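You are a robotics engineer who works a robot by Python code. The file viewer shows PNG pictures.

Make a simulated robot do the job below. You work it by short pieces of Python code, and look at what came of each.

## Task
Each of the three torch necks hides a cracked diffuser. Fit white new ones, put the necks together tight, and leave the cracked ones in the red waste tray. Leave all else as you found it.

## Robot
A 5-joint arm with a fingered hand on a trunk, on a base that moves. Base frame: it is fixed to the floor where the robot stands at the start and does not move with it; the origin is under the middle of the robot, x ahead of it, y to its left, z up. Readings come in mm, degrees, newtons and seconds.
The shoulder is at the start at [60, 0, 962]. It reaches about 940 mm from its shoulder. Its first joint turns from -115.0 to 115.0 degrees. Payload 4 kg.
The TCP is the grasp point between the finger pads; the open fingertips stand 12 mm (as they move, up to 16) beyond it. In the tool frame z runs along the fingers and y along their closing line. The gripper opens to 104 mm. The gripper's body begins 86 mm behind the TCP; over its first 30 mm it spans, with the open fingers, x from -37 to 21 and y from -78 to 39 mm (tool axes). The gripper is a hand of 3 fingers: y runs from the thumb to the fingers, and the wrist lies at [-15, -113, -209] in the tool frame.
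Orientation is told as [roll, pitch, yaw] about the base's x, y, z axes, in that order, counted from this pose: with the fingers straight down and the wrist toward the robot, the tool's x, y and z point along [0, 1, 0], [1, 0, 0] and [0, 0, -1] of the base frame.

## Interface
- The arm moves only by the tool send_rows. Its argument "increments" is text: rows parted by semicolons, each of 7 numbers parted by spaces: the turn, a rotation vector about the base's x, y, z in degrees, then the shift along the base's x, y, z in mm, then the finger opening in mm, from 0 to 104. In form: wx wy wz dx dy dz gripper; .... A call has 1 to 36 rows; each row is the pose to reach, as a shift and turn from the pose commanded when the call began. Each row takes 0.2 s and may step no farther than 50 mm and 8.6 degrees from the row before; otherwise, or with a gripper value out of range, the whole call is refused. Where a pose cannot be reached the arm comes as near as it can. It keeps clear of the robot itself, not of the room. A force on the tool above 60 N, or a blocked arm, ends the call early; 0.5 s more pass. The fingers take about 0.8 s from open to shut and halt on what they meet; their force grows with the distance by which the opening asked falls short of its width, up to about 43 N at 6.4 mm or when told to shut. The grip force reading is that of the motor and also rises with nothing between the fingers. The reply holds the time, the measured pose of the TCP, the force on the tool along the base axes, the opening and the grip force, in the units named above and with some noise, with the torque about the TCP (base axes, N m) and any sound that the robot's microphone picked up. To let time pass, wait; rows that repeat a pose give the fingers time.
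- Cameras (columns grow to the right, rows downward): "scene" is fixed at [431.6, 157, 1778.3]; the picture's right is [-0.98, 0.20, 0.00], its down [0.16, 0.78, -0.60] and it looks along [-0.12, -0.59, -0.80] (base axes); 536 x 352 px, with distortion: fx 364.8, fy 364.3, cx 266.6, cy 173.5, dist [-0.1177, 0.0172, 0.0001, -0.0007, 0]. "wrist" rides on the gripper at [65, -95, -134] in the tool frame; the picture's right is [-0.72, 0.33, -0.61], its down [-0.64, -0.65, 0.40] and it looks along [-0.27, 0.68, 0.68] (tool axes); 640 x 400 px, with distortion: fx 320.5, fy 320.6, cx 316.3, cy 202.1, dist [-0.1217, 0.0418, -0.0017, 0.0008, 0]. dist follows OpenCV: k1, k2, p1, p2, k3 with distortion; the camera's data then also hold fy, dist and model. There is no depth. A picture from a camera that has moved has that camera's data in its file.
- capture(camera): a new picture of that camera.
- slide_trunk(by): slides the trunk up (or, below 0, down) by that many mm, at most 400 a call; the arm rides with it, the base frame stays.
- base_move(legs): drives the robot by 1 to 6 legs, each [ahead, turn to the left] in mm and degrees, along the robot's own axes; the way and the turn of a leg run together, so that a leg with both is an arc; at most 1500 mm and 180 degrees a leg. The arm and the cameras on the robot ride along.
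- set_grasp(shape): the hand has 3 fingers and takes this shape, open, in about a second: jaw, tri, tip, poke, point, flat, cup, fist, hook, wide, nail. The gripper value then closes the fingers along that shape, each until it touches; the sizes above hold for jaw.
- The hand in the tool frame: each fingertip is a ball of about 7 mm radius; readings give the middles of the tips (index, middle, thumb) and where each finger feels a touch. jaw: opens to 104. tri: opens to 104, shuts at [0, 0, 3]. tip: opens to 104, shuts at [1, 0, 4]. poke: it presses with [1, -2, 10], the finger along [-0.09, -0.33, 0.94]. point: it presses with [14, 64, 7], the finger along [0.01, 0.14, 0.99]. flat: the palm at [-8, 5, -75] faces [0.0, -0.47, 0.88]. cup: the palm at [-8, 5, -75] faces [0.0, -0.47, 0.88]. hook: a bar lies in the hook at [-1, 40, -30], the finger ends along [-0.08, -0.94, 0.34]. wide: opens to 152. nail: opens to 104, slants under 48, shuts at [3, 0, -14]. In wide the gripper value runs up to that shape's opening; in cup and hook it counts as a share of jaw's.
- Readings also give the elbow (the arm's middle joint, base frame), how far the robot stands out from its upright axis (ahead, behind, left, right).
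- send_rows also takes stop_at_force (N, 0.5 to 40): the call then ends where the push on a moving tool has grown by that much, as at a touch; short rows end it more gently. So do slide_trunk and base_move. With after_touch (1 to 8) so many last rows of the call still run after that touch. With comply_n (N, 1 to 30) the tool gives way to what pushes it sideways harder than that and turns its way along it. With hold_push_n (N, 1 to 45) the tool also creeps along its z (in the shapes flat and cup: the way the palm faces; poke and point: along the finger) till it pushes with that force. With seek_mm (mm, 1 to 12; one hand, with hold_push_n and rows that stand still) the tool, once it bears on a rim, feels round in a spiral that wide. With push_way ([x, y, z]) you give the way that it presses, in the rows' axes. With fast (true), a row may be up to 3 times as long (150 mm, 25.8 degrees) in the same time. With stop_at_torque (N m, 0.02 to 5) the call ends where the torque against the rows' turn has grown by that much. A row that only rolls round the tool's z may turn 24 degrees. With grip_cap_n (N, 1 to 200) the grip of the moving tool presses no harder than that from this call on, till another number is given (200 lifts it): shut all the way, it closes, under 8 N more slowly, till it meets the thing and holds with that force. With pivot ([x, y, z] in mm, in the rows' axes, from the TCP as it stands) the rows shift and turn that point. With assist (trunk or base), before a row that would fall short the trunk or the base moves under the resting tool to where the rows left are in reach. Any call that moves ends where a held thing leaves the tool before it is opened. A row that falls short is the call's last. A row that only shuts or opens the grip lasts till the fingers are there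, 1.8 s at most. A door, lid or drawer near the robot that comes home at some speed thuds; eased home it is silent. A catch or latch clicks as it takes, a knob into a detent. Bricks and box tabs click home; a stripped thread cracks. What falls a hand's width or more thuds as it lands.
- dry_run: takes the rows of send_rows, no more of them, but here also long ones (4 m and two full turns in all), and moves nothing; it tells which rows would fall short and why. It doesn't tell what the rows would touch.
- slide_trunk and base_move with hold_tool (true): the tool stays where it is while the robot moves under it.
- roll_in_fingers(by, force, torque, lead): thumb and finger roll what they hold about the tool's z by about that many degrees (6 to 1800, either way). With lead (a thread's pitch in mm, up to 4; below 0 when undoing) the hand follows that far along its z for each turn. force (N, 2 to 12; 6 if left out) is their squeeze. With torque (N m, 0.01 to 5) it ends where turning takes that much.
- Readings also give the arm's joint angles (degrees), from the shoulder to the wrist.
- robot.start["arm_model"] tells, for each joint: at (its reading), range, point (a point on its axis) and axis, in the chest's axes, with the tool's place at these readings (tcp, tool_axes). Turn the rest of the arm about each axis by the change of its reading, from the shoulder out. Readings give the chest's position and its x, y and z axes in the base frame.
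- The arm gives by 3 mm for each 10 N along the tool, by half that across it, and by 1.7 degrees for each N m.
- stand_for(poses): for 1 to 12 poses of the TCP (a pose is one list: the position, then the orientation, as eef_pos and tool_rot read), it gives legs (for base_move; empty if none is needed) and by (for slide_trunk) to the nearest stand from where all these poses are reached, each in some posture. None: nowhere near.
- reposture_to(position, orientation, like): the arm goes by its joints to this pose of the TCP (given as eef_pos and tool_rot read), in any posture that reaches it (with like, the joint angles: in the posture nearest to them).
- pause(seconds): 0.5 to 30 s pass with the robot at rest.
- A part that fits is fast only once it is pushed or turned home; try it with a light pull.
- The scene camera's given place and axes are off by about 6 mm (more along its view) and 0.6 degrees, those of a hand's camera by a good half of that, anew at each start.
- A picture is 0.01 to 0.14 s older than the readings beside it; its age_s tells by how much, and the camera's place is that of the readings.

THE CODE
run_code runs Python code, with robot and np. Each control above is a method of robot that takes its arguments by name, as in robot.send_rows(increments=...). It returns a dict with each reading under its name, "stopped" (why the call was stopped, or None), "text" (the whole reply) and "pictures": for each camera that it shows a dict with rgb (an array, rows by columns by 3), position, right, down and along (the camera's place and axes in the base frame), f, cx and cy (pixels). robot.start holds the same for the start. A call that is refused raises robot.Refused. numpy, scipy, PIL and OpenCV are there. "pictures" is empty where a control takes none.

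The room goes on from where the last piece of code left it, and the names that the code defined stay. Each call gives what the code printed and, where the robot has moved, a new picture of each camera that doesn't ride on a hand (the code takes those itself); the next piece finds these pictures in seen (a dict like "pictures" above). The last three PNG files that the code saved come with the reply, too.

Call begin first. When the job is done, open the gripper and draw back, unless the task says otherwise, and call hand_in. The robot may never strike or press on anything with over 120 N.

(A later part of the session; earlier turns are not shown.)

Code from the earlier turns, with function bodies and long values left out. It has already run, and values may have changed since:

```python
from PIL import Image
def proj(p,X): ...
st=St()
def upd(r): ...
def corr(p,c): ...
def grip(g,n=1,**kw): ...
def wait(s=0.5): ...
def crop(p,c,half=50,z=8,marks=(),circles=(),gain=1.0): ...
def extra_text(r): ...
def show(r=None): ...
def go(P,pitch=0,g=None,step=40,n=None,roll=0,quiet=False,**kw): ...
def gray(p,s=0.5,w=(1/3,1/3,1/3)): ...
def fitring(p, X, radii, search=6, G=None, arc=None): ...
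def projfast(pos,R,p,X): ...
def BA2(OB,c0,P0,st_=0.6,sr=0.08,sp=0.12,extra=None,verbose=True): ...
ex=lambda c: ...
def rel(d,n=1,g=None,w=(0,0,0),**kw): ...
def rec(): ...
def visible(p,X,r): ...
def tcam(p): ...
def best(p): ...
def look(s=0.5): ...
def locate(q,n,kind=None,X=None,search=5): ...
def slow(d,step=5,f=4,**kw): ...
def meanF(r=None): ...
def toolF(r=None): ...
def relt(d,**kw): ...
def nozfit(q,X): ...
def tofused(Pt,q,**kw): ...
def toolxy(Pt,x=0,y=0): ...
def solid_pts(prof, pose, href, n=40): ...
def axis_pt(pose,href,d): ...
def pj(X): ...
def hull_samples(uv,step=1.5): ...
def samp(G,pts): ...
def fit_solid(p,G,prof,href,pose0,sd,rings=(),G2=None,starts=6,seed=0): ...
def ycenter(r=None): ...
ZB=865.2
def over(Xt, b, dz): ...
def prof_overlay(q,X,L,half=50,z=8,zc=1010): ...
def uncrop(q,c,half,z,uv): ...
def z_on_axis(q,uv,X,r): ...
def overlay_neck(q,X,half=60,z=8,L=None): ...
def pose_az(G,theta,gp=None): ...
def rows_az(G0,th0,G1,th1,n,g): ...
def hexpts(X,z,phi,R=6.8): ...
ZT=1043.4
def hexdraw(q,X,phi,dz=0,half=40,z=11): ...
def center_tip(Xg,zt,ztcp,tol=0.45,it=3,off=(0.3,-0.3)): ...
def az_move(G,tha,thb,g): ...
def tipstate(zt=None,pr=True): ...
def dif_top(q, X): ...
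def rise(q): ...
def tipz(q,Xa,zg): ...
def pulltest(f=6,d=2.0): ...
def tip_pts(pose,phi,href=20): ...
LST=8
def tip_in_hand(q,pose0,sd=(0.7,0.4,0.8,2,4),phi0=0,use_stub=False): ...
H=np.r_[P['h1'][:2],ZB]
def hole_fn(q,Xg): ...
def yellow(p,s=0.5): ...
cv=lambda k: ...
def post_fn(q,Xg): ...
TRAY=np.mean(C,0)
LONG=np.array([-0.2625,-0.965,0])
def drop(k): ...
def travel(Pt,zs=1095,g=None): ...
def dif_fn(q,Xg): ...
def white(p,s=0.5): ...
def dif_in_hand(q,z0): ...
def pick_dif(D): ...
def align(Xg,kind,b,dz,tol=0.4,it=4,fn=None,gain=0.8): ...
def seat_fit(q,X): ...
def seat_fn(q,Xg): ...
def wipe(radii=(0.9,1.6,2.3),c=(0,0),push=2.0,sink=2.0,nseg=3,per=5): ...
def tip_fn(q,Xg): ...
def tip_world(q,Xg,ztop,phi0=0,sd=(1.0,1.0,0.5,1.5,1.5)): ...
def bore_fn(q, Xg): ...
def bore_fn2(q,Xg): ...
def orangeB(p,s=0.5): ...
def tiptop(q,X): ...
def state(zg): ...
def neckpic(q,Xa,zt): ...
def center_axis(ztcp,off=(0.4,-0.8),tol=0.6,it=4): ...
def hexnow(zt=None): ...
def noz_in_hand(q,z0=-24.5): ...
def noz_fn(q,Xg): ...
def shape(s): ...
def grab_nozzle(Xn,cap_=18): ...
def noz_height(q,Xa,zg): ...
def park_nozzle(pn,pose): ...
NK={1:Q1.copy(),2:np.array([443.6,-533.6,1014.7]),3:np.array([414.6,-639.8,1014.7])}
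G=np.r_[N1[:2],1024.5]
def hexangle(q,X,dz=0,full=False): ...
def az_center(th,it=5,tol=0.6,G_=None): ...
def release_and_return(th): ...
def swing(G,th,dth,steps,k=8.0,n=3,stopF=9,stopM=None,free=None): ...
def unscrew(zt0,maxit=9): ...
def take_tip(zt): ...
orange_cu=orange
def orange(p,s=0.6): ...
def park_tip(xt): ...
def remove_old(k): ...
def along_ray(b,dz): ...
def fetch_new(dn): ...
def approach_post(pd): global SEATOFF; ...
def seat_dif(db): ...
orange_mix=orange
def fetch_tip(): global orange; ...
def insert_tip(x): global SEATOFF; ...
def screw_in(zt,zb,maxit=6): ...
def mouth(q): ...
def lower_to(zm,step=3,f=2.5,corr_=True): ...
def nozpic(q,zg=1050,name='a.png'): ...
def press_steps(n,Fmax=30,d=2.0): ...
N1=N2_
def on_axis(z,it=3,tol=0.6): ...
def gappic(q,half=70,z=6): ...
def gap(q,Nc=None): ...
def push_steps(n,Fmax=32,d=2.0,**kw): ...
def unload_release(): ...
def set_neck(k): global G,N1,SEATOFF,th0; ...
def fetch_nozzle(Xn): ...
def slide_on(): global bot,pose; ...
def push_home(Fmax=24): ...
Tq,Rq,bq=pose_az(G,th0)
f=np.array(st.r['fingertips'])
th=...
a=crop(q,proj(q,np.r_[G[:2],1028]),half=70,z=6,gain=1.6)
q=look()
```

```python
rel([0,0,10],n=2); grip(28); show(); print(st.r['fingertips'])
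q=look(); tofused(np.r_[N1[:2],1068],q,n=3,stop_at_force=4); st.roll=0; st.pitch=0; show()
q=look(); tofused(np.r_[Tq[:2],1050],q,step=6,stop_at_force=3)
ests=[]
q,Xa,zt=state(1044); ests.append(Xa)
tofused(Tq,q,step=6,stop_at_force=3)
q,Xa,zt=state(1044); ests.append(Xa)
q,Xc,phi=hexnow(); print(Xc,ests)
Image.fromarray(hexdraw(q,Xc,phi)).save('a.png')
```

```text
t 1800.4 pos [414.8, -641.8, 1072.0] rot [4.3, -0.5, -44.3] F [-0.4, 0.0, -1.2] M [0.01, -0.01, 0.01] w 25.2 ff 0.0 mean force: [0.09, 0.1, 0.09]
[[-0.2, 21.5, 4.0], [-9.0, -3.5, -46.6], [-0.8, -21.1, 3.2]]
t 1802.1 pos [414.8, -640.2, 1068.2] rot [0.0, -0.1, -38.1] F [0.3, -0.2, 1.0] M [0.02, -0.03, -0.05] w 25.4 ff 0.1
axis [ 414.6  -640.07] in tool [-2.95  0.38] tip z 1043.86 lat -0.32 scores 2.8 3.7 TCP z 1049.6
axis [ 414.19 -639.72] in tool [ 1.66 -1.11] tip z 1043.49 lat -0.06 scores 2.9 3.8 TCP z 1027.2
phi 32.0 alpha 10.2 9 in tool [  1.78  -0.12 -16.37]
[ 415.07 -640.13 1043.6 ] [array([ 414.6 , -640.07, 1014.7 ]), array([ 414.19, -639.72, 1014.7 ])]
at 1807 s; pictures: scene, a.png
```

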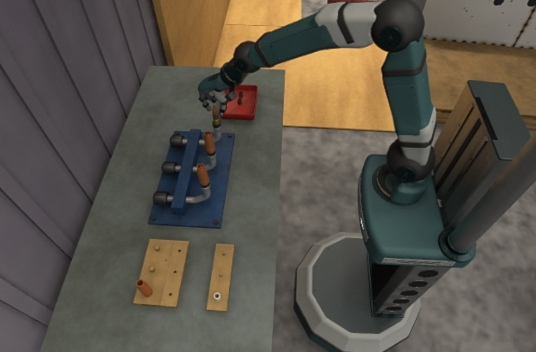

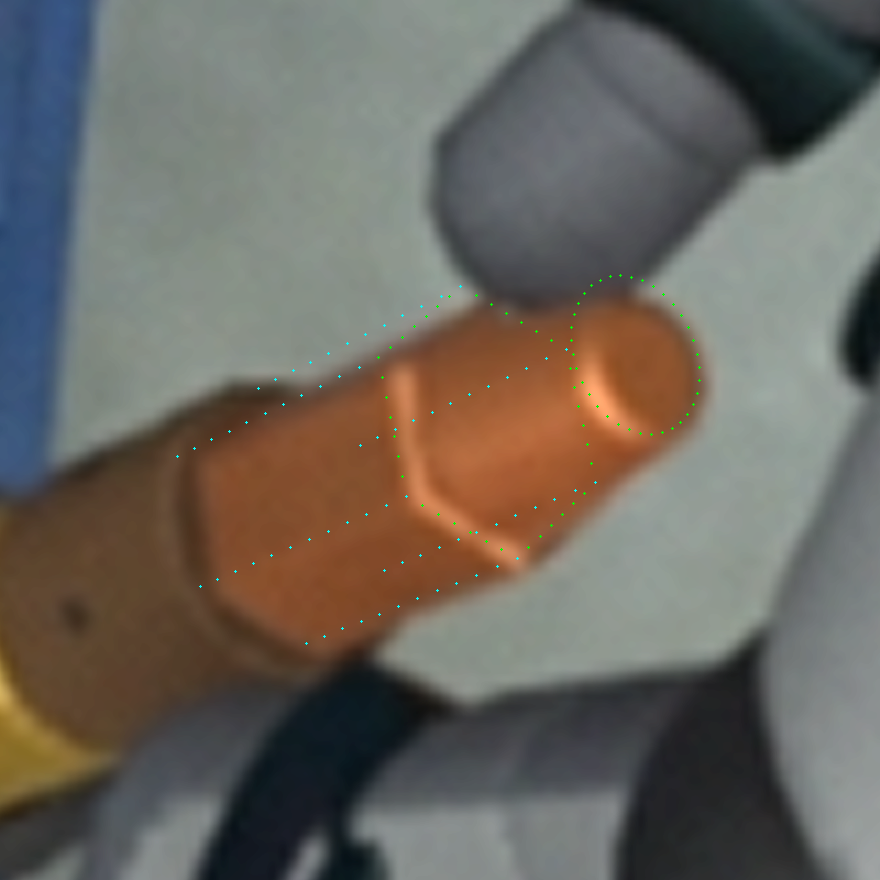

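```python
grip(24); center_axis(1042.0,it=3); q,Xa,zt=state(1043.8); zb=zt
r=upd(robot.roll_in_fingers(by=-240,force=9)); print(extra_text(r)[-3:],meanF())
grip(24); q,Xa,zt=state(zt+0.5); print('risen',round(zt-zb,2))
q,Xc,phi=hexnow(zt)
Image.fromarray(hexdraw(q,Xc,phi,dz=zt-ZT)).save('a.png')
```

```text
target-part [  0.42   0.97 -12.53] score 2.8 X-Xg [-0.51 -0.08  0.  ]
target-part [  0.06  -0.11 -26.72] score 2.9 X-Xg [-0.95  0.35  0.  ]
axis [ 413.55 -639.54] in tool [ 0.24 -0.75] tip z 1043.41 lat -0.16 scores 2.8 3.7 TCP z 1041.4
['fingers rolled: -200.0', 'strokes: 6', 'stopped: it turns too hard, or the strokes slip, at about 0.02 N m'] [-0.18  0.11  0.22]
axis [ 413.54 -639.48] in tool [ 0.28 -0.8 ] tip z 1044.25 lat -0.19 scores 2.8 3.8 TCP z 1041.4
risen 0.84
phi 28.0 alpha 6.2 5 in tool [ 0.3   0.22 -2.87]
at 1827 s; pictures: scene, a.png
```

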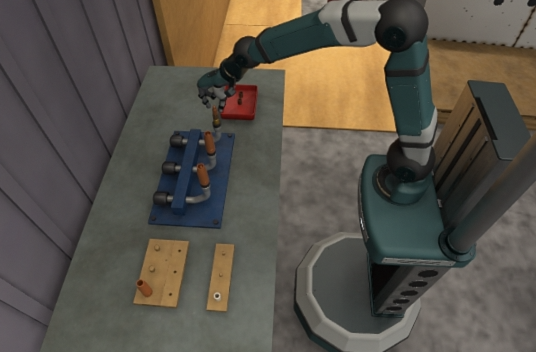

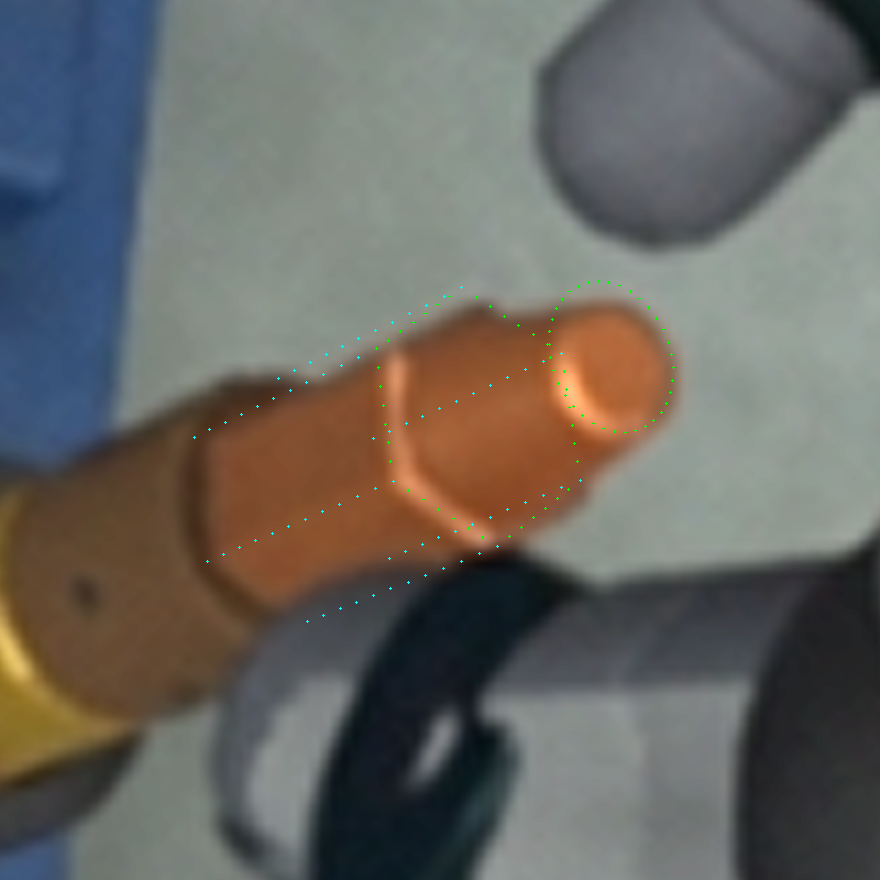

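```python
for i in range(9):
    if (zt-1.8)-q['T'][2]>1.5: rel([0,0,(zt-1.8)-q['T'][2]])
    z0=zt; r=upd(robot.roll_in_fingers(by=-240,force=9)); print(extra_text(r)[-3:],meanF())
    grip(24); q,Xa,zt=state(zt+0.7); print('   risen',round(zt-zb,2))
    e=q['R'].T@(Xa-q['T'])
    if np.hypot(e[0]-0.4,e[1]+0.8)>1.2: center_axis(zt-1.8,it=2); q,Xa,zt=state(zt)
    if zt-zb>3.0 and zt-z0<0.3: break
Image.fromarray(neckpic(q,Xa,zt)).save('a.png')
```

```text
['mean force: [0.09, 0.14, 0.36]', 'fingers rolled: -243.0', 'strokes: 8'] [0.09 0.14 0.36]
axis [ 413.59 -639.57] in tool [ 0.21 -0.75] tip z 1045.23 lat -0.18 scores 2.8 3.7 TCP z 1041.4
   risen 1.82
['fingers rolled: -61.0', 'strokes: 2', 'stopped: it turns too hard, or the strokes slip, at about 0.01 N m'] [ 1.55 -0.88  0.35]
axis [ 414.04 -639.53] in tool [-0.39 -0.95] tip z 1045.64 lat -0.2 scores 2.8 3.7 TCP z 1044.0
   risen 2.23
['fingers rolled: -113.0', 'strokes: 3', 'stopped: it turns too hard, or the strokes slip, at about 0.01 N m'] [0.04 0.21 0.25]
axis [ 414.12 -639.51] in tool [-0.33 -0.9 ] tip z 1045.97 lat -0.27 scores 2.8 3.7 TCP z 1044.0
   risen 2.56
['fingers rolled: -59.0', 'strokes: 2', 'stopped: it turns too hard, or the strokes slip, at about 0.02 N m'] [-0.47  0.39  0.06]
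axis [ 414.04 -639.5 ] in tool [-0.37 -0.97] tip z 1046.08 lat -0.2 scores 2.8 3.7 TCP z 1044.0
   risen 2.67
['mean force: [1.36, -0.53, 0.15]', 'fingers rolled: -242.0', 'strokes: 8'] [ 1.36 -0.53  0.15]
axis [ 414.07 -639.5 ] in tool [-0.36 -0.94] tip z 1046.87 lat -0.25 scores 2.8 3.7 TCP z 1044.0
   risen 3.46
['mean force: [1.03, -0.92, 0.36]', 'fingers rolled: -237.0', 'strokes: 6'] [ 1.03 -0.92  0.36]
axis [ 414.08 -639.52] in tool [-0.36 -0.92] tip z 1047.37 lat -0.25 scores 2.8 3.7 TCP z 1044.0
   risen 3.96
['fingers rolled: -86.0', 'strokes: 3', 'stopped: it turns too hard, or the strokes slip, at about 0.03 N m'] [ 0.18 -0.31  0.13]
axis [ 414.03 -638.81] in tool [-0.23 -0.81] tip z 1047.37 lat -0.5 scores 2.8 3.8 TCP z 1045.5
   risen 3.96
at 1924 s; pictures: scene, a.png
```

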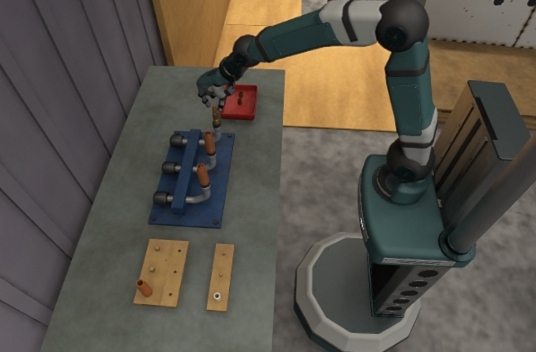

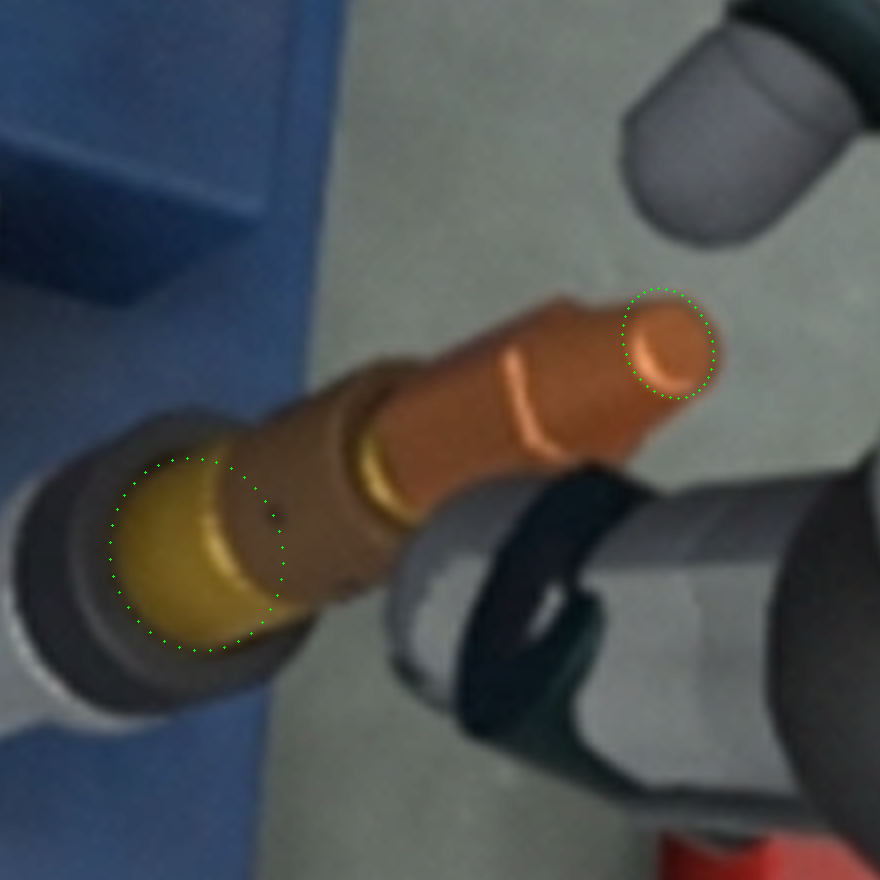

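```python
xt=take_tip(zt+0.5); print(xt)
```

```text
target-part [ -0.44  -0.62 -30.83] score 2.8 X-Xg [-0.84  0.95  0.  ]
target-part [  0.86   0.1  -17.21] score 2.7 X-Xg [0.16 0.85 0.  ]
target-part [ -0.25   0.02 -17.58] score 2.8 X-Xg [-0.29  0.84  0.  ]
t 1930.3 pos [415.4, -640.5, 1031.3] rot [-0.1, -0.1, -38.2] F [0.3, -0.9, 0.5] M [0.02, -0.05, 0.01] w 6.5 ff 8.1 mean force: [-0.38, -0.37, 0.1] touch: [[-0.1, 4.9, 3.5], -, [0.8, -6.4, 3.5]]
[[0.9, 8.8, 4.0], [-8.9, -1.0, -57.1], [-0.6, -13.1, 2.7]] [-0.53 -0.07 -0.1 ]
t 1932.1 pos [415.5, -640.6, 1031.6] rot [-0.1, -0.1, -38.2] F [-0.6, -1.0, -0.5] M [0.02, 0.01, 0.03] w 6.4 ff 8.1 mean force: [-0.26, -0.16, -0.02] touch: [[0.2, 4.0, 3.2], -, [2.1, -7.0, 2.9]]
None
at 1932 s; pictures: scene
```

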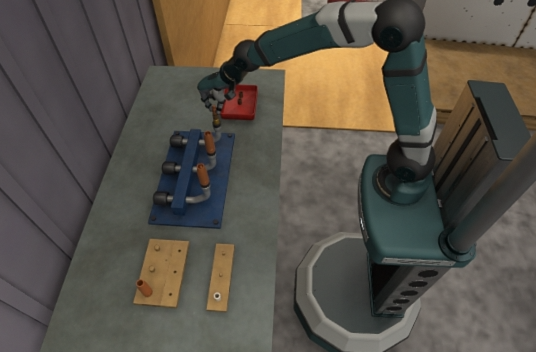

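```python
for i in range(4):
    r=rel([0,0,1.2]); wait(); show()
    if meanF()[2]<-3: break
q,Xa,z_=state(zt+0.5)
```

```text
t 1933.3 pos [415.2, -640.5, 1032.5] rot [-0.1, -0.1, -38.2] F [-0.2, 0.8, -0.6] M [-0.02, -0.02, -0.01] w 6.4 ff 7.9 mean force: [-0.1, 0.12, -0.18] touch: [[0.7, 5.2, 4.0], -, [1.4, -6.8, 3.4]]
t 1934.2 pos [414.9, -641.2, 1034.1] rot [-0.1, -0.1, -38.2] F [0.9, 0.2, -0.3] M [0.0, 0.03, -0.02] w 6.4 ff 7.8 mean force: [0.22, 0.27, -0.1] touch: [[-0.2, 5.6, 4.2], -, [1.6, -7.1, 2.8]]
t 1935.1 pos [415.4, -640.4, 1034.6] rot [-0.1, -0.1, -38.2] F [0.4, 0.5, -0.8] M [-0.01, 0.0, 0.01] w 6.4 ff 8.0 mean force: [-0.24, 0.0, -0.09] touch: [[0.2, 4.1, 4.0], -, [2.5, -7.6, 2.4]]
t 1936.3 pos [414.7, -640.3, 1037.9] rot [-0.1, -0.1, -38.2] F [-0.2, 0.5, 0.5] M [0.0, 0.01, 0.0] w 6.4 ff 7.8 mean force: [-0.05, 0.19, -0.47] touch: [[-0.8, 5.0, 4.0], -, [1.7, -7.3, 3.3]]
axis [ 413.91 -639.42] in tool [ 0.28 -1.48] tip z 1052.58 lat 0.38 scores 2.8 3.8 TCP z 1037.0
at 1937 s; pictures: scene
```

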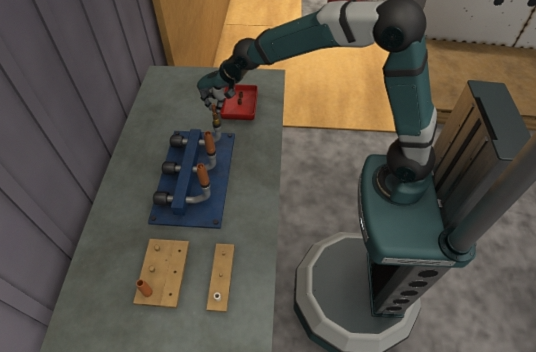

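```python
z0=q['T'][2]-(z_-0.3); print(z0)
r=slow([0,0,24],step=3,f=3); q=look(); show()
t=st.r['touch']; y=(t[0][1]+t[2][1])/2
xt,im=tip_in_hand(q,[0.6,y,z0+20,0,0],phi0=0,sd=(0.8,0.4,0.5,2,3)); Image.fromarray(im).save('b.png'); print(xt)
```

```text
-15.258097488281464
t 1939.4 pos [415.3, -640.4, 1062.4] rot [-0.1, -0.1, -38.2] F [0.8, -0.1, 0.2] M [-0.05, 0.01, -0.03] w 6.4 ff 7.8 mean force: [0.15, -0.31, -0.39] touch: [[0.1, 5.7, 4.4], -, [1.3, -7.1, 2.8]]
pose [ -0.41   0.38   4.37  -0.58  -1.5  -10.78] scores [-861, -861, -861, -860] top [  0.11   0.18 -15.62] stub end [-0.89  0.56 22.36]
[ -0.41   0.38   4.37  -0.58  -1.5  -10.78]
at 1939 s; pictures: scene, b.png
```

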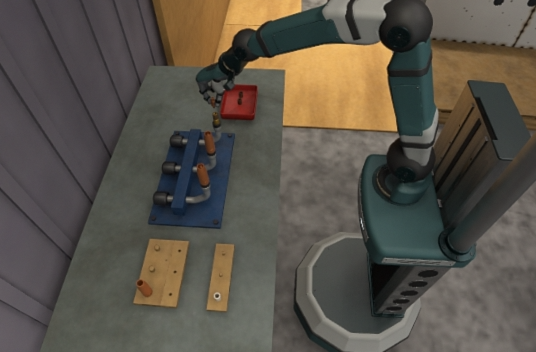

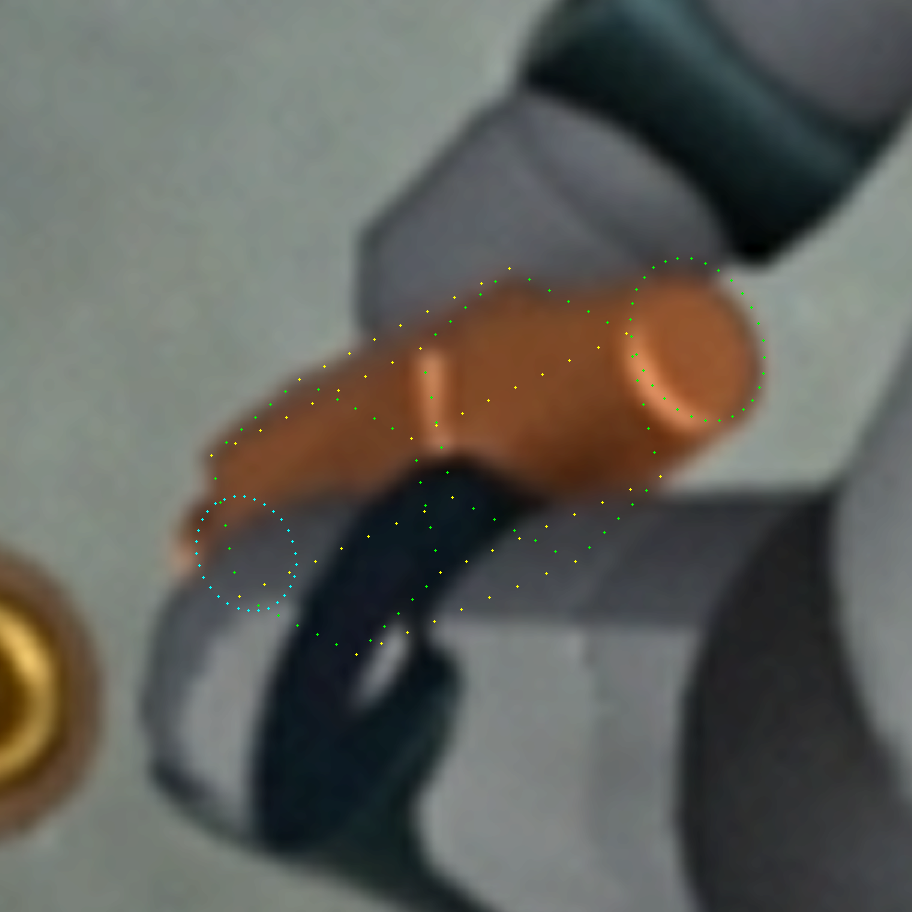

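```python
travel(np.r_[(NK[1][:2]+NK[2][:2])/2,1095],zs=1095)
q=look(); xt,im=tip_in_hand(q,[0.6,y,z0+20,0,0],phi0=0,sd=(0.8,0.4,0.5,2,3)); Image.fromarray(im).save('b.png'); print(xt)
```

```text
t 1941.8 pos [459.2, -479.7, 1095.1] rot [0.2, 0.3, -21.0] F [0.9, -1.3, -0.6] M [0.03, 0.02, -0.01] w 6.4 ff 7.9 touch: [[-0.1, 5.3, 4.2], -, [2.7, -7.4, 3.0]]
pose [0.42 0.05 4.66 2.   2.84 1.57] scores [-883, -883, -883, -883] top [ -0.57   0.74 -15.3 ] stub end [ 1.31 -0.58 22.63]
[0.42 0.05 4.66 2.   2.84 1.57]
at 1942 s; pictures: scene, b.png
```

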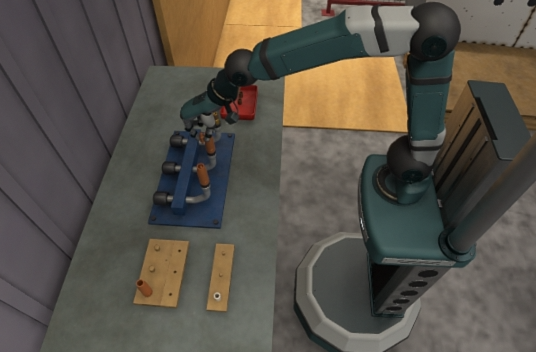

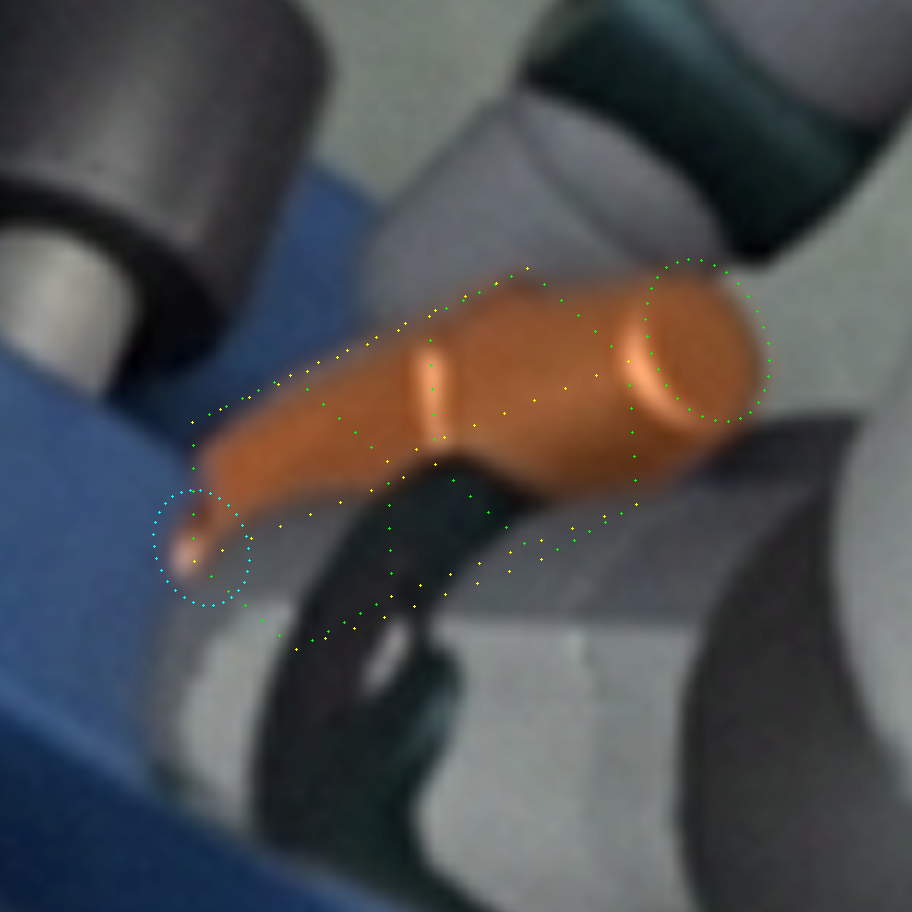

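```python
xt=0.5*(xt+np.array([-0.41,0.38,4.37,-0.58,-1.5,-10.78])); print(xt,axis_pt(xt[:5],20,30+LST))
ok=park_tip(xt); print(ok)
```

```text
[ 0.01  0.21  4.52  0.71  0.67 -4.61] [ 0.22 -0.01 22.51]
t 1946.4 pos [570.5, -297.2, 901.2] rot [-0.1, 0.1, 0.0] F [0.0, 0.1, 0.1] M [0.01, 0.01, -0.01] w 7.6 ff 7.8 touch: [[-0.5, 4.4, 3.9], -, [0.9, -7.6, 3.2]]
target-part [  0.33  -1.61 -12.99] score 3.7 X-Xg [ 0.13 -0.51  0.  ]
target-part [ -0.25   0.31 -12.9 ] score 4.2 X-Xg [-0.33 -0.29  0.  ]
target-part [-0.36  0.23 -5.43] score 4.1 X-Xg [0.23 0.43 0.  ]
t 1953.0 pos [569.4, -299.0, 875.4] rot [-0.2, 0.0, -0.1] F [0.3, -0.1, 0.5] M [-0.01, 0.0, 0.03] w 7.8 ff 8.0 touch: [[-0.5, 5.2, 4.0], -, [0.8, -6.9, 2.9]]
stub end [ -0.03  -0.71 -12.07] [ 0.35  1.25 -0.23]
True
at 1957 s; pictures: scene, a.png
```

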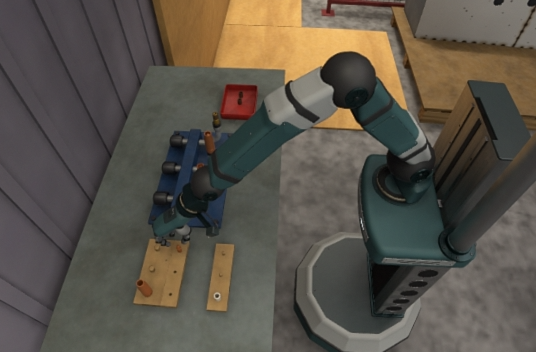

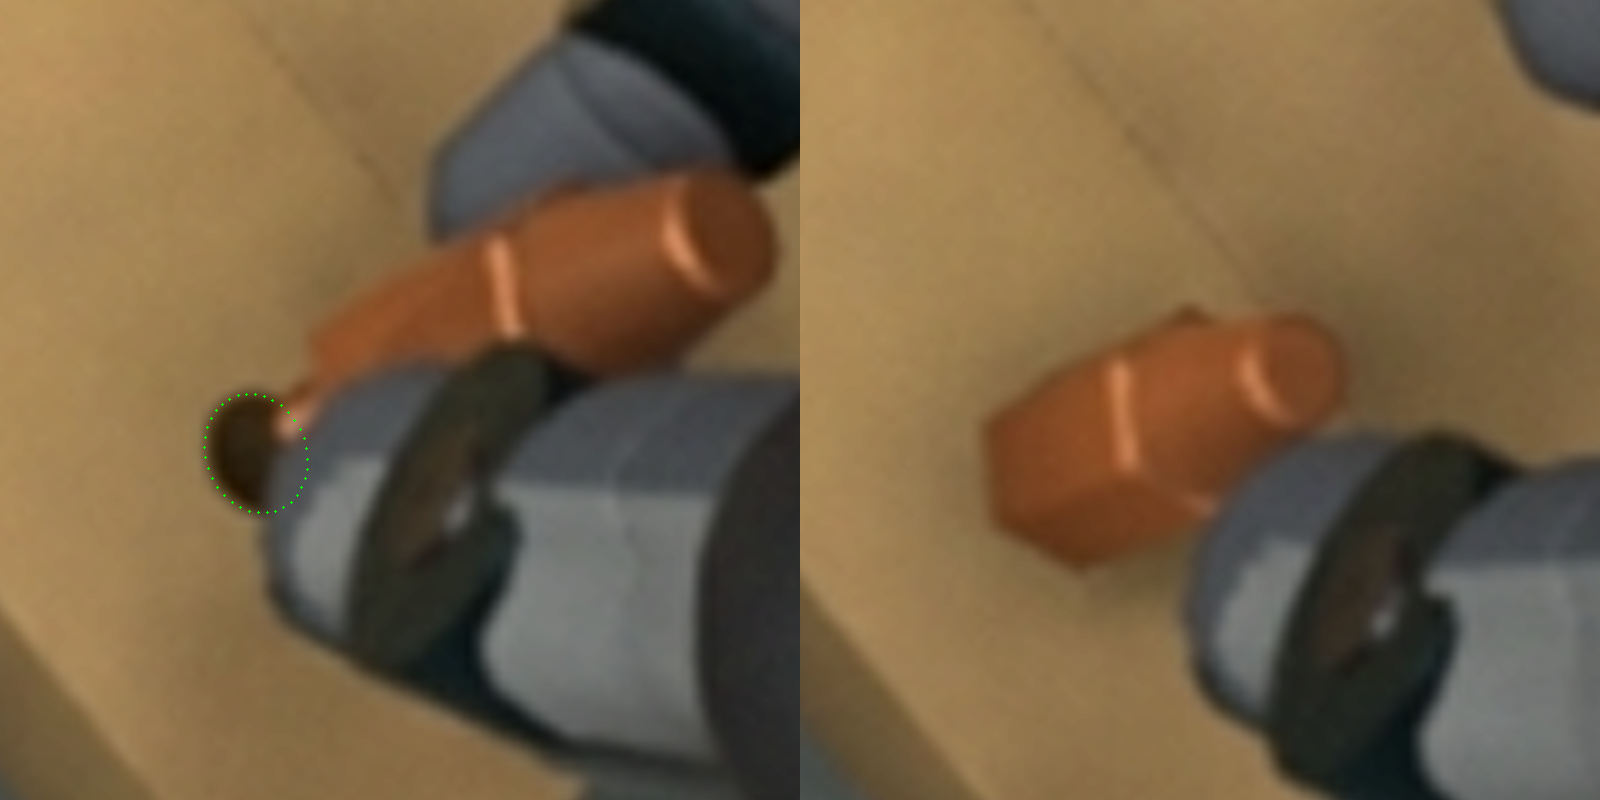

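```python
orange=orange_cu
q=look(); x,im=tip_world(q,H,ZB+30); Xh=q['T']+q['R']@x[:3]; print('hex centre',Xh-H,x); Image.fromarray(im).save('c.png')
orange=orange_mix
print(TRAY,LONG,TRAY+LONG*(35-35*2))
```

```text
pose [-0.54 -0.46 42.   -1.19 -1.2  -4.5 ] scores [-1104, -1104, -1103, -1103] top [-0.12 -0.87 22.01] stub end [-0.92 -0.09 59.99]
hex centre [-1.14 -0.05  9.17] [-0.54 -0.46 42.   -1.19 -1.2  -4.5 ]
[ 316.67 -846.68  873.  ] [-0.26 -0.96  0.  ] [ 325.86 -812.91  873.  ]
at 1958 s; pictures: scene, c.png
```

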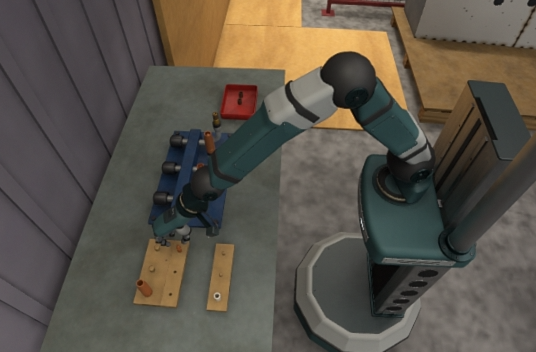

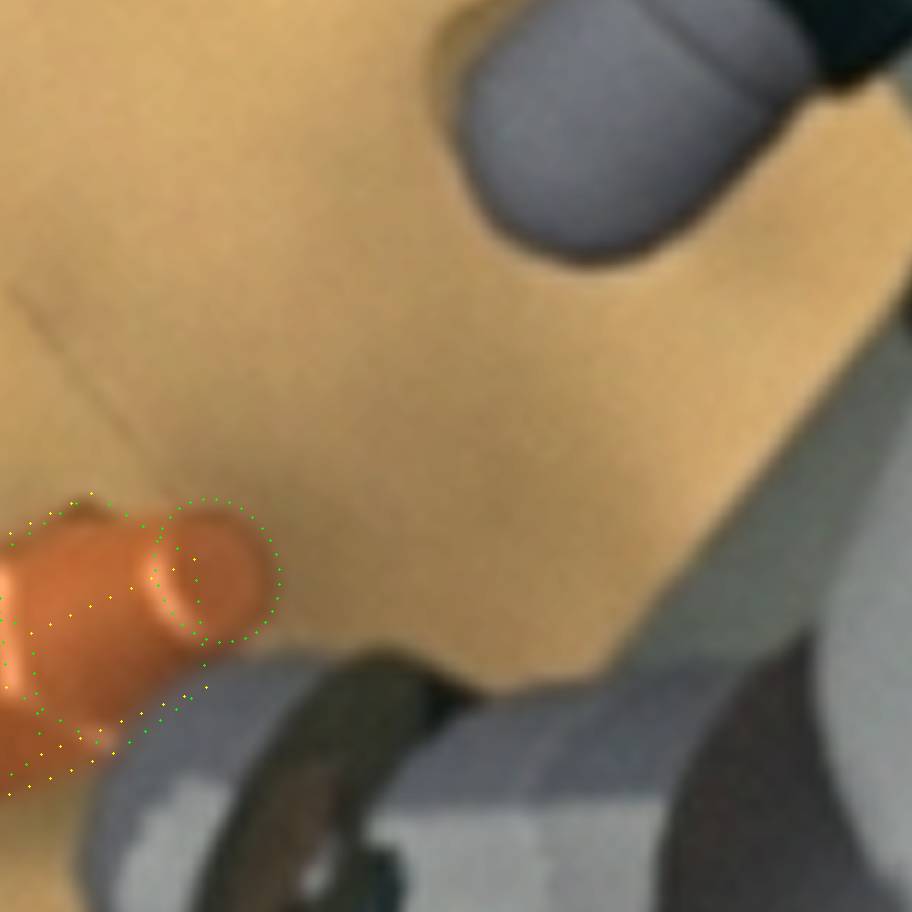

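```python
ok=remove_old(2); print(ok)
```

```text
t 1964.8 pos [414.5, -640.1, 1047.3] rot [-0.4, 0.2, -38.0] F [0.0, -0.1, -0.4] M [0.0, -0.01, 0.02] w 33.5 ff 0.1
post [-0.48  1.14  0.  ] 8.570494832991892
target-part [ 0.88 -0.7   5.13] score 8.9 X-Xg [-0.16 -0.13  0.  ]
target-part [-0.2  -0.88  3.27] score 9.2 X-Xg [-1.2   0.05  0.  ]
target-part [-0.05  0.05  3.32] score 8.6 X-Xg [-0.85  0.56  0.  ]
t 1972.5 pos [413.4, -640.5, 1011.3] rot [0.3, 0.0, -38.6] F [-0.3, 0.3, 0.0] M [-0.02, 0.01, -0.02] w 13.4 ff 5.6 mean force: [-0.99, 0.72, 0.05] touch: [[0.1, 7.7, 2.8], -, [0.5, -7.4, 2.7]]
[[1.8, 12.1, 4.4], [-8.1, -2.4, -58.6], [-0.2, -13.6, 2.9]] [-0.05 -1.22 -0.05]
t 1977.1 pos [417.3, -640.0, 1038.2] rot [0.3, -0.1, -38.6] F [-0.6, 0.5, 0.0] M [0.0, 0.02, -0.02] w 13.3 ff 6.2 mean force: [-0.34, 0.01, -0.3] touch: [[0.1, 7.5, 3.2], -, [0.6, -6.4, 2.8]]
t 1981.6 pos [327.5, -815.0, 933.6] rot [0.3, 0.1, -56.6] F [-0.2, 0.5, 0.8] M [-0.02, -0.02, 0.01] w 13.3 ff 6.6 touch: [[0.2, 7.8, 3.3], -, [0.0, -7.2, 2.7]]
t 1982.7 pos [325.7, -811.5, 897.8] rot [-0.1, -0.3, -56.0] F [0.5, 1.0, 0.0] M [0.03, 0.0, -0.02] w 13.3 ff 6.3 touch: [[-0.4, 7.4, 3.4], -, [0.7, -6.4, 3.0]]
t 1984.7 pos [325.8, -812.2, 875.1] rot [-0.1, -0.2, -56.0] F [-0.4, -1.0, 0.7] M [0.02, 0.03, 0.0] w 13.3 ff 5.8 touch: [[0.4, 7.2, 2.7], -, [0.9, -7.2, 2.8]]
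t 1987.0 pos [325.7, -812.4, 869.8] rot [-0.1, -0.3, -56.0] F [0.1, 0.3, 1.4] M [0.0, 0.0, 0.0] w 13.3 ff 6.4 touch: [[1.6, 8.8, 3.3], -, [0.0, -6.9, 2.6]] stopped in row 9: the force on the tool changed by as much as was asked; the commanded pose now lies on the row's line, as far along as the tool got
t 1987.5 pos [325.7, -812.4, 869.8] rot [-0.1, -0.3, -56.0] F [-0.5, 1.3, 2.0] M [-0.03, 0.03, 0.01] w 13.3 ff 5.8 mean force: [-0.11, 0.22, 1.56] touch: [[1.1, 7.9, 3.9], -, [0.1, -6.6, 3.4]]
t 1991.8 pos [324.4, -811.9, 915.2] rot [-0.1, -0.3, -56.0] F [0.3, -0.3, -0.5] M [0.02, 0.01, 0.01] w 30.7 ff 0.0 mean force: [0.34, -0.18, -0.63]
True
at 1992 s; pictures: scene, a.png, b.png
```

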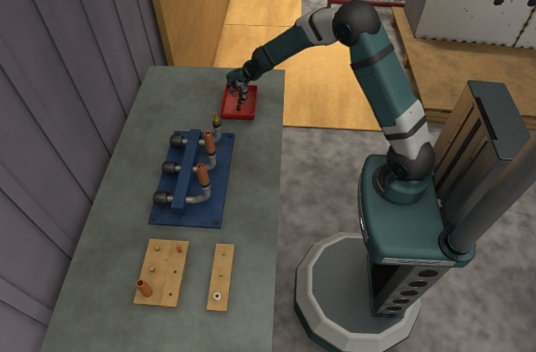

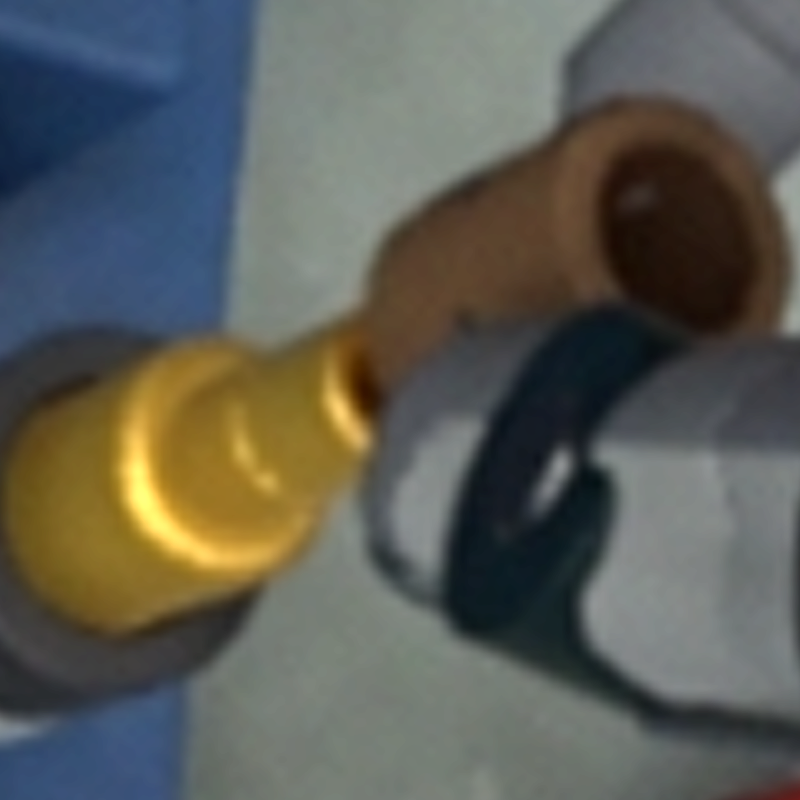

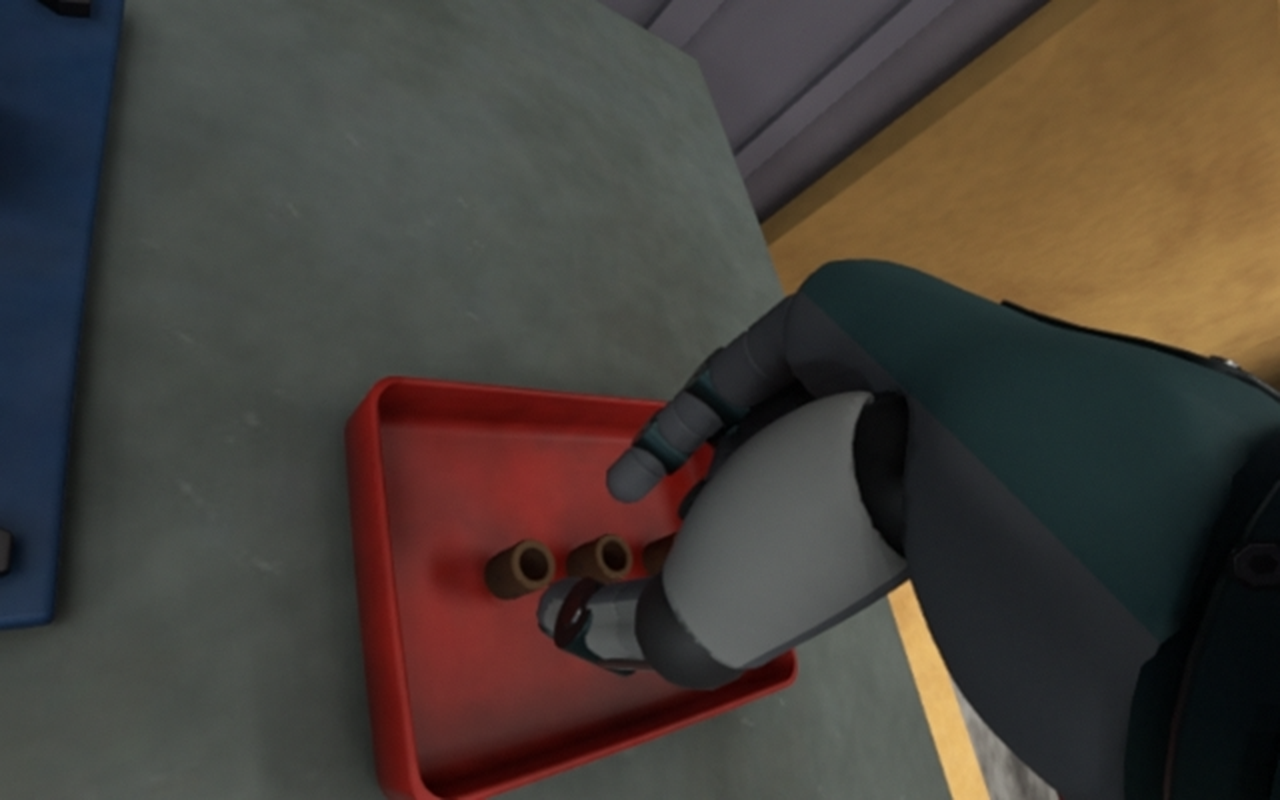

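```python
pd=fetch_new('d3'); print(pd)
```

```text
t 2000.8 pos [481.3, -149.9, 906.8] rot [0.1, 0.1, 16.0] F [-0.2, -0.1, 0.7] M [0.01, 0.02, -0.01] w 32.6 ff 0.1
target-part [-0.5   0.28  2.84] score 9.0 X-Xg [-0.4   0.68  0.  ]
t 2006.2 pos [486.4, -150.2, 879.6] rot [-0.1, -0.1, 15.9] F [-0.1, 0.3, 0.3] M [-0.02, -0.02, -0.03] w 8.3 ff 6.0 mean force: [-0.23, 0.17, 0.29] touch: [[0.8, 5.9, 3.5], -, [-0.5, -8.0, 2.4]]
[[0.7, 11.5, 4.8], [-8.7, -2.9, -58.4], [0.4, -14.2, 3.1]] [ 0.23 -0.17 -0.29]
t 2009.4 pos [484.7, -153.2, 903.5] rot [-0.1, -0.1, 15.8] F [0.0, 0.3, -0.8] M [-0.02, 0.01, -0.02] w 8.3 ff 6.5 mean force: [-0.08, 0.05, -0.17] touch: [[0.1, 6.6, 4.4], -, [0.0, -7.9, 3.0]]
touch 0.05 -0.7 pose [ 0.55 -1.38  5.    2.22  0.33] score -846 top [ 0.51 -1.1  -1.99] bottom [ 0.61 -1.8  16.  ]
[ 0.55 -1.38  5.    2.22  0.33]
at 2009 s; pictures: scene, a.png
```

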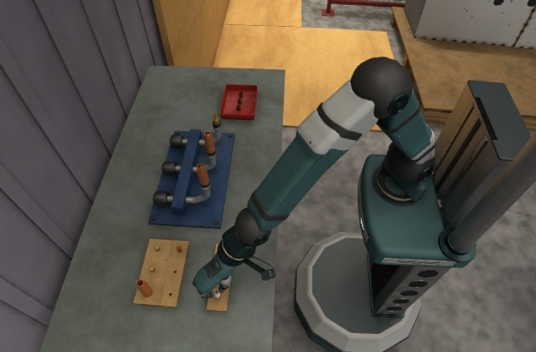

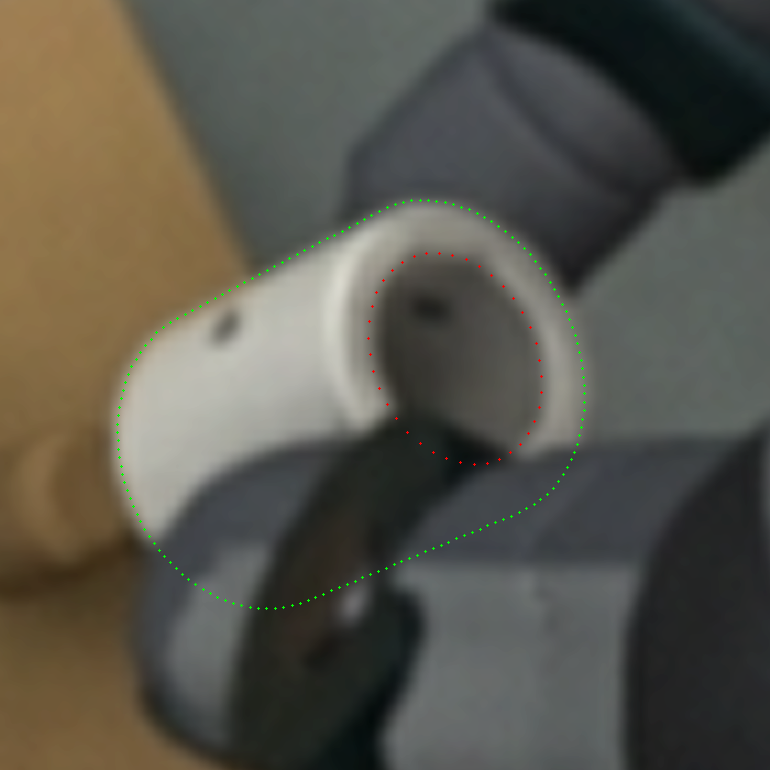

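```python
p0=st.r['eef_pos']; go([p0[0],p0[1],1095],step=30,quiet=True)
db,b,c,stopped=approach_post(pd); print(stopped)
```

```text
t 2017.2 pos [414.6, -640.0, 1058.8] rot [0.1, 0.2, -38.2] F [-0.2, -0.8, -0.9] M [-0.01, 0.0, -0.01] w 10.1 ff 5.7 touch: [[1.7, 7.2, 3.8], -, [-0.1, -7.8, 2.8]]
touch 0.75 -0.49999999999999983 pose [ 0.2  -1.07  5.1   5.66 -0.09] score -790 top [ 0.21 -0.38 -1.87] bottom [ 0.18 -2.15 16.05]
target-part [  0.33   0.13 -25.19] score 7.1 X-Xg [-0.67  0.19  0.  ]
seat off [ 0.29 -0.74] 2.8287878916266225
t 2020.5 pos [414.7, -639.2, 1037.3] rot [0.1, 0.2, -38.2] F [0.2, 0.4, -0.1] M [0.0, 0.0, 0.03] w 10.2 ff 5.8 touch: [[1.1, 5.7, 4.3], -, [0.1, -7.2, 2.8]]
target-part [-0.22 -1.02 -3.75] score 2.8 X-Xg [-0.61  0.96  0.  ]
target-part [-0.15 -0.01 -3.2 ] score 2.8 X-Xg [-0.75  0.25  0.  ]
t 2024.4 pos [415.6, -638.9, 1031.4] rot [0.1, 0.2, -38.2] F [-0.7, 0.1, 0.9] M [0.04, 0.01, 0.0] w 9.1 ff 6.2 touch: [[1.4, 6.5, 4.0], -, [0.8, -8.8, 3.2]] stopped in row 8: the force on the tool changed by as much as was asked; the commanded pose now lies on the row's line, as far along as the tool got
bottom [ 0.06  0.37 -0.99] [ 0.15  0.46 -0.91]
offset if touching [ 0.15 -1.07]
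stopped in row 8: the force on the tool changed by as much as was asked; the commanded pose now lies on the row's line, as far along as the tool got
at 2025 s; pictures: scene, b.png
```

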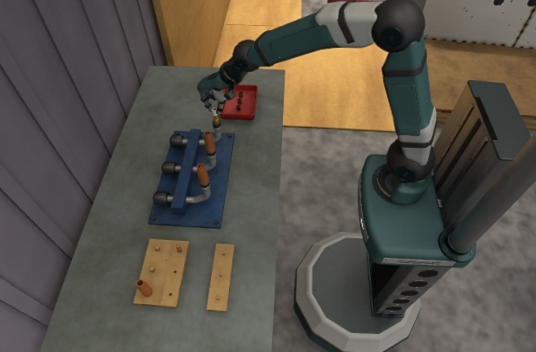

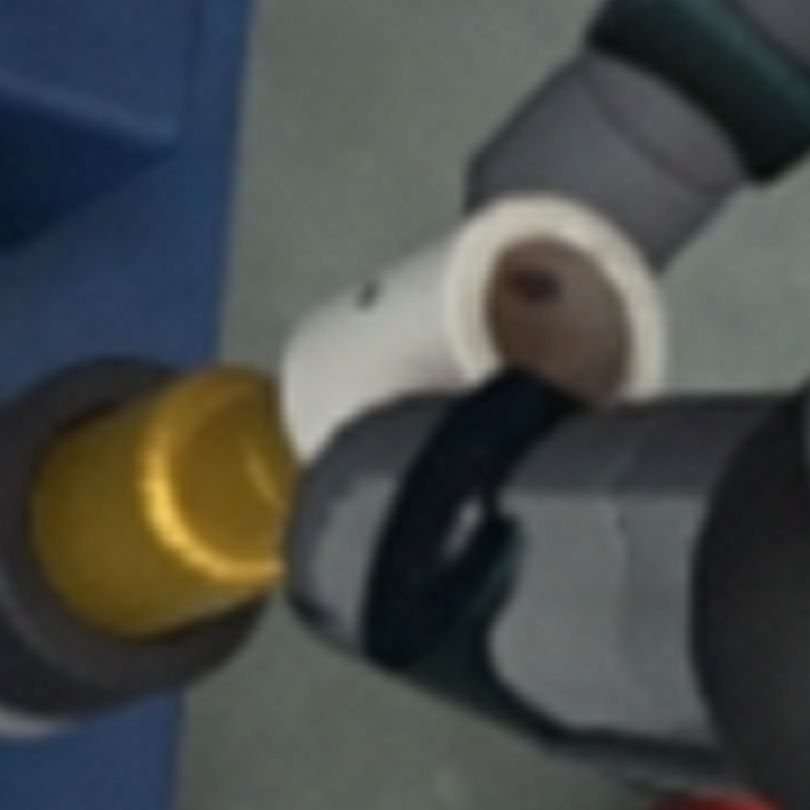

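```python
ok=wipe(radii=(0.9,1.6,2.3),c=(0,-0.3),push=1.5,sink=2.5); print(ok)
q=look(); X,s=seat_fn(q,N1); print('bottom',q['T']+q['R']@db-X,toolF())
Image.fromarray(crop(q,proj(q,N1),half=45,z=9,gain=1.5)).save('b.png')
```

```text
0.9 0 [414.8, -639.1, 1032.6] [1.4, -1.2, 2.0] [1.2, 5.3, 4.0] [0.3, -8.8, 3.5] None
0.9 1 [415.3, -638.3, 1032.2] [0.2, 1.1, 1.0] [1.3, 6.0, 3.5] [-0.3, -9.1, 1.9] None
0.9 2 [416.9, -639.2, 1031.5] [-0.3, 0.3, 0.6] [0.6, 6.2, 3.7] [0.3, -9.6, 2.4] None
1.6 0 [416.4, -637.5, 1031.8] [1.0, -1.0, 1.3] [0.0, 6.7, 3.7] [0.0, -8.3, 2.9] None
1.6 1 [416.4, -638.1, 1031.4] [-0.5, 0.7, 3.4] [0.6, 5.9, 3.7] [-0.9, -7.9, 3.3] None
1.6 2 [419.7, -638.5, 1030.1] [-0.3, 0.1, 1.7] [0.3, 7.1, 4.4] [-0.6, -8.1, 2.8] None
2.3 0 [417.0, -633.3, 1031.2] [2.0, -1.9, 1.0] [1.5, 6.5, 4.3] [0.4, -8.1, 3.6] None
2.3 1 [417.9, -637.8, 1030.9] [0.6, 0.2, 2.1] [0.6, 6.3, 3.6] [-0.3, -9.7, 2.7] None
2.3 2 [421.0, -636.0, 1031.7] [-1.3, 0.6, 1.8] [1.0, 6.2, 3.9] [0.2, -8.4, 3.4] None
False
bottom [ 5.11  4.28 -1.84] [-0.52 -1.28 -1.13]
at 2037 s; pictures: scene, b.png
```

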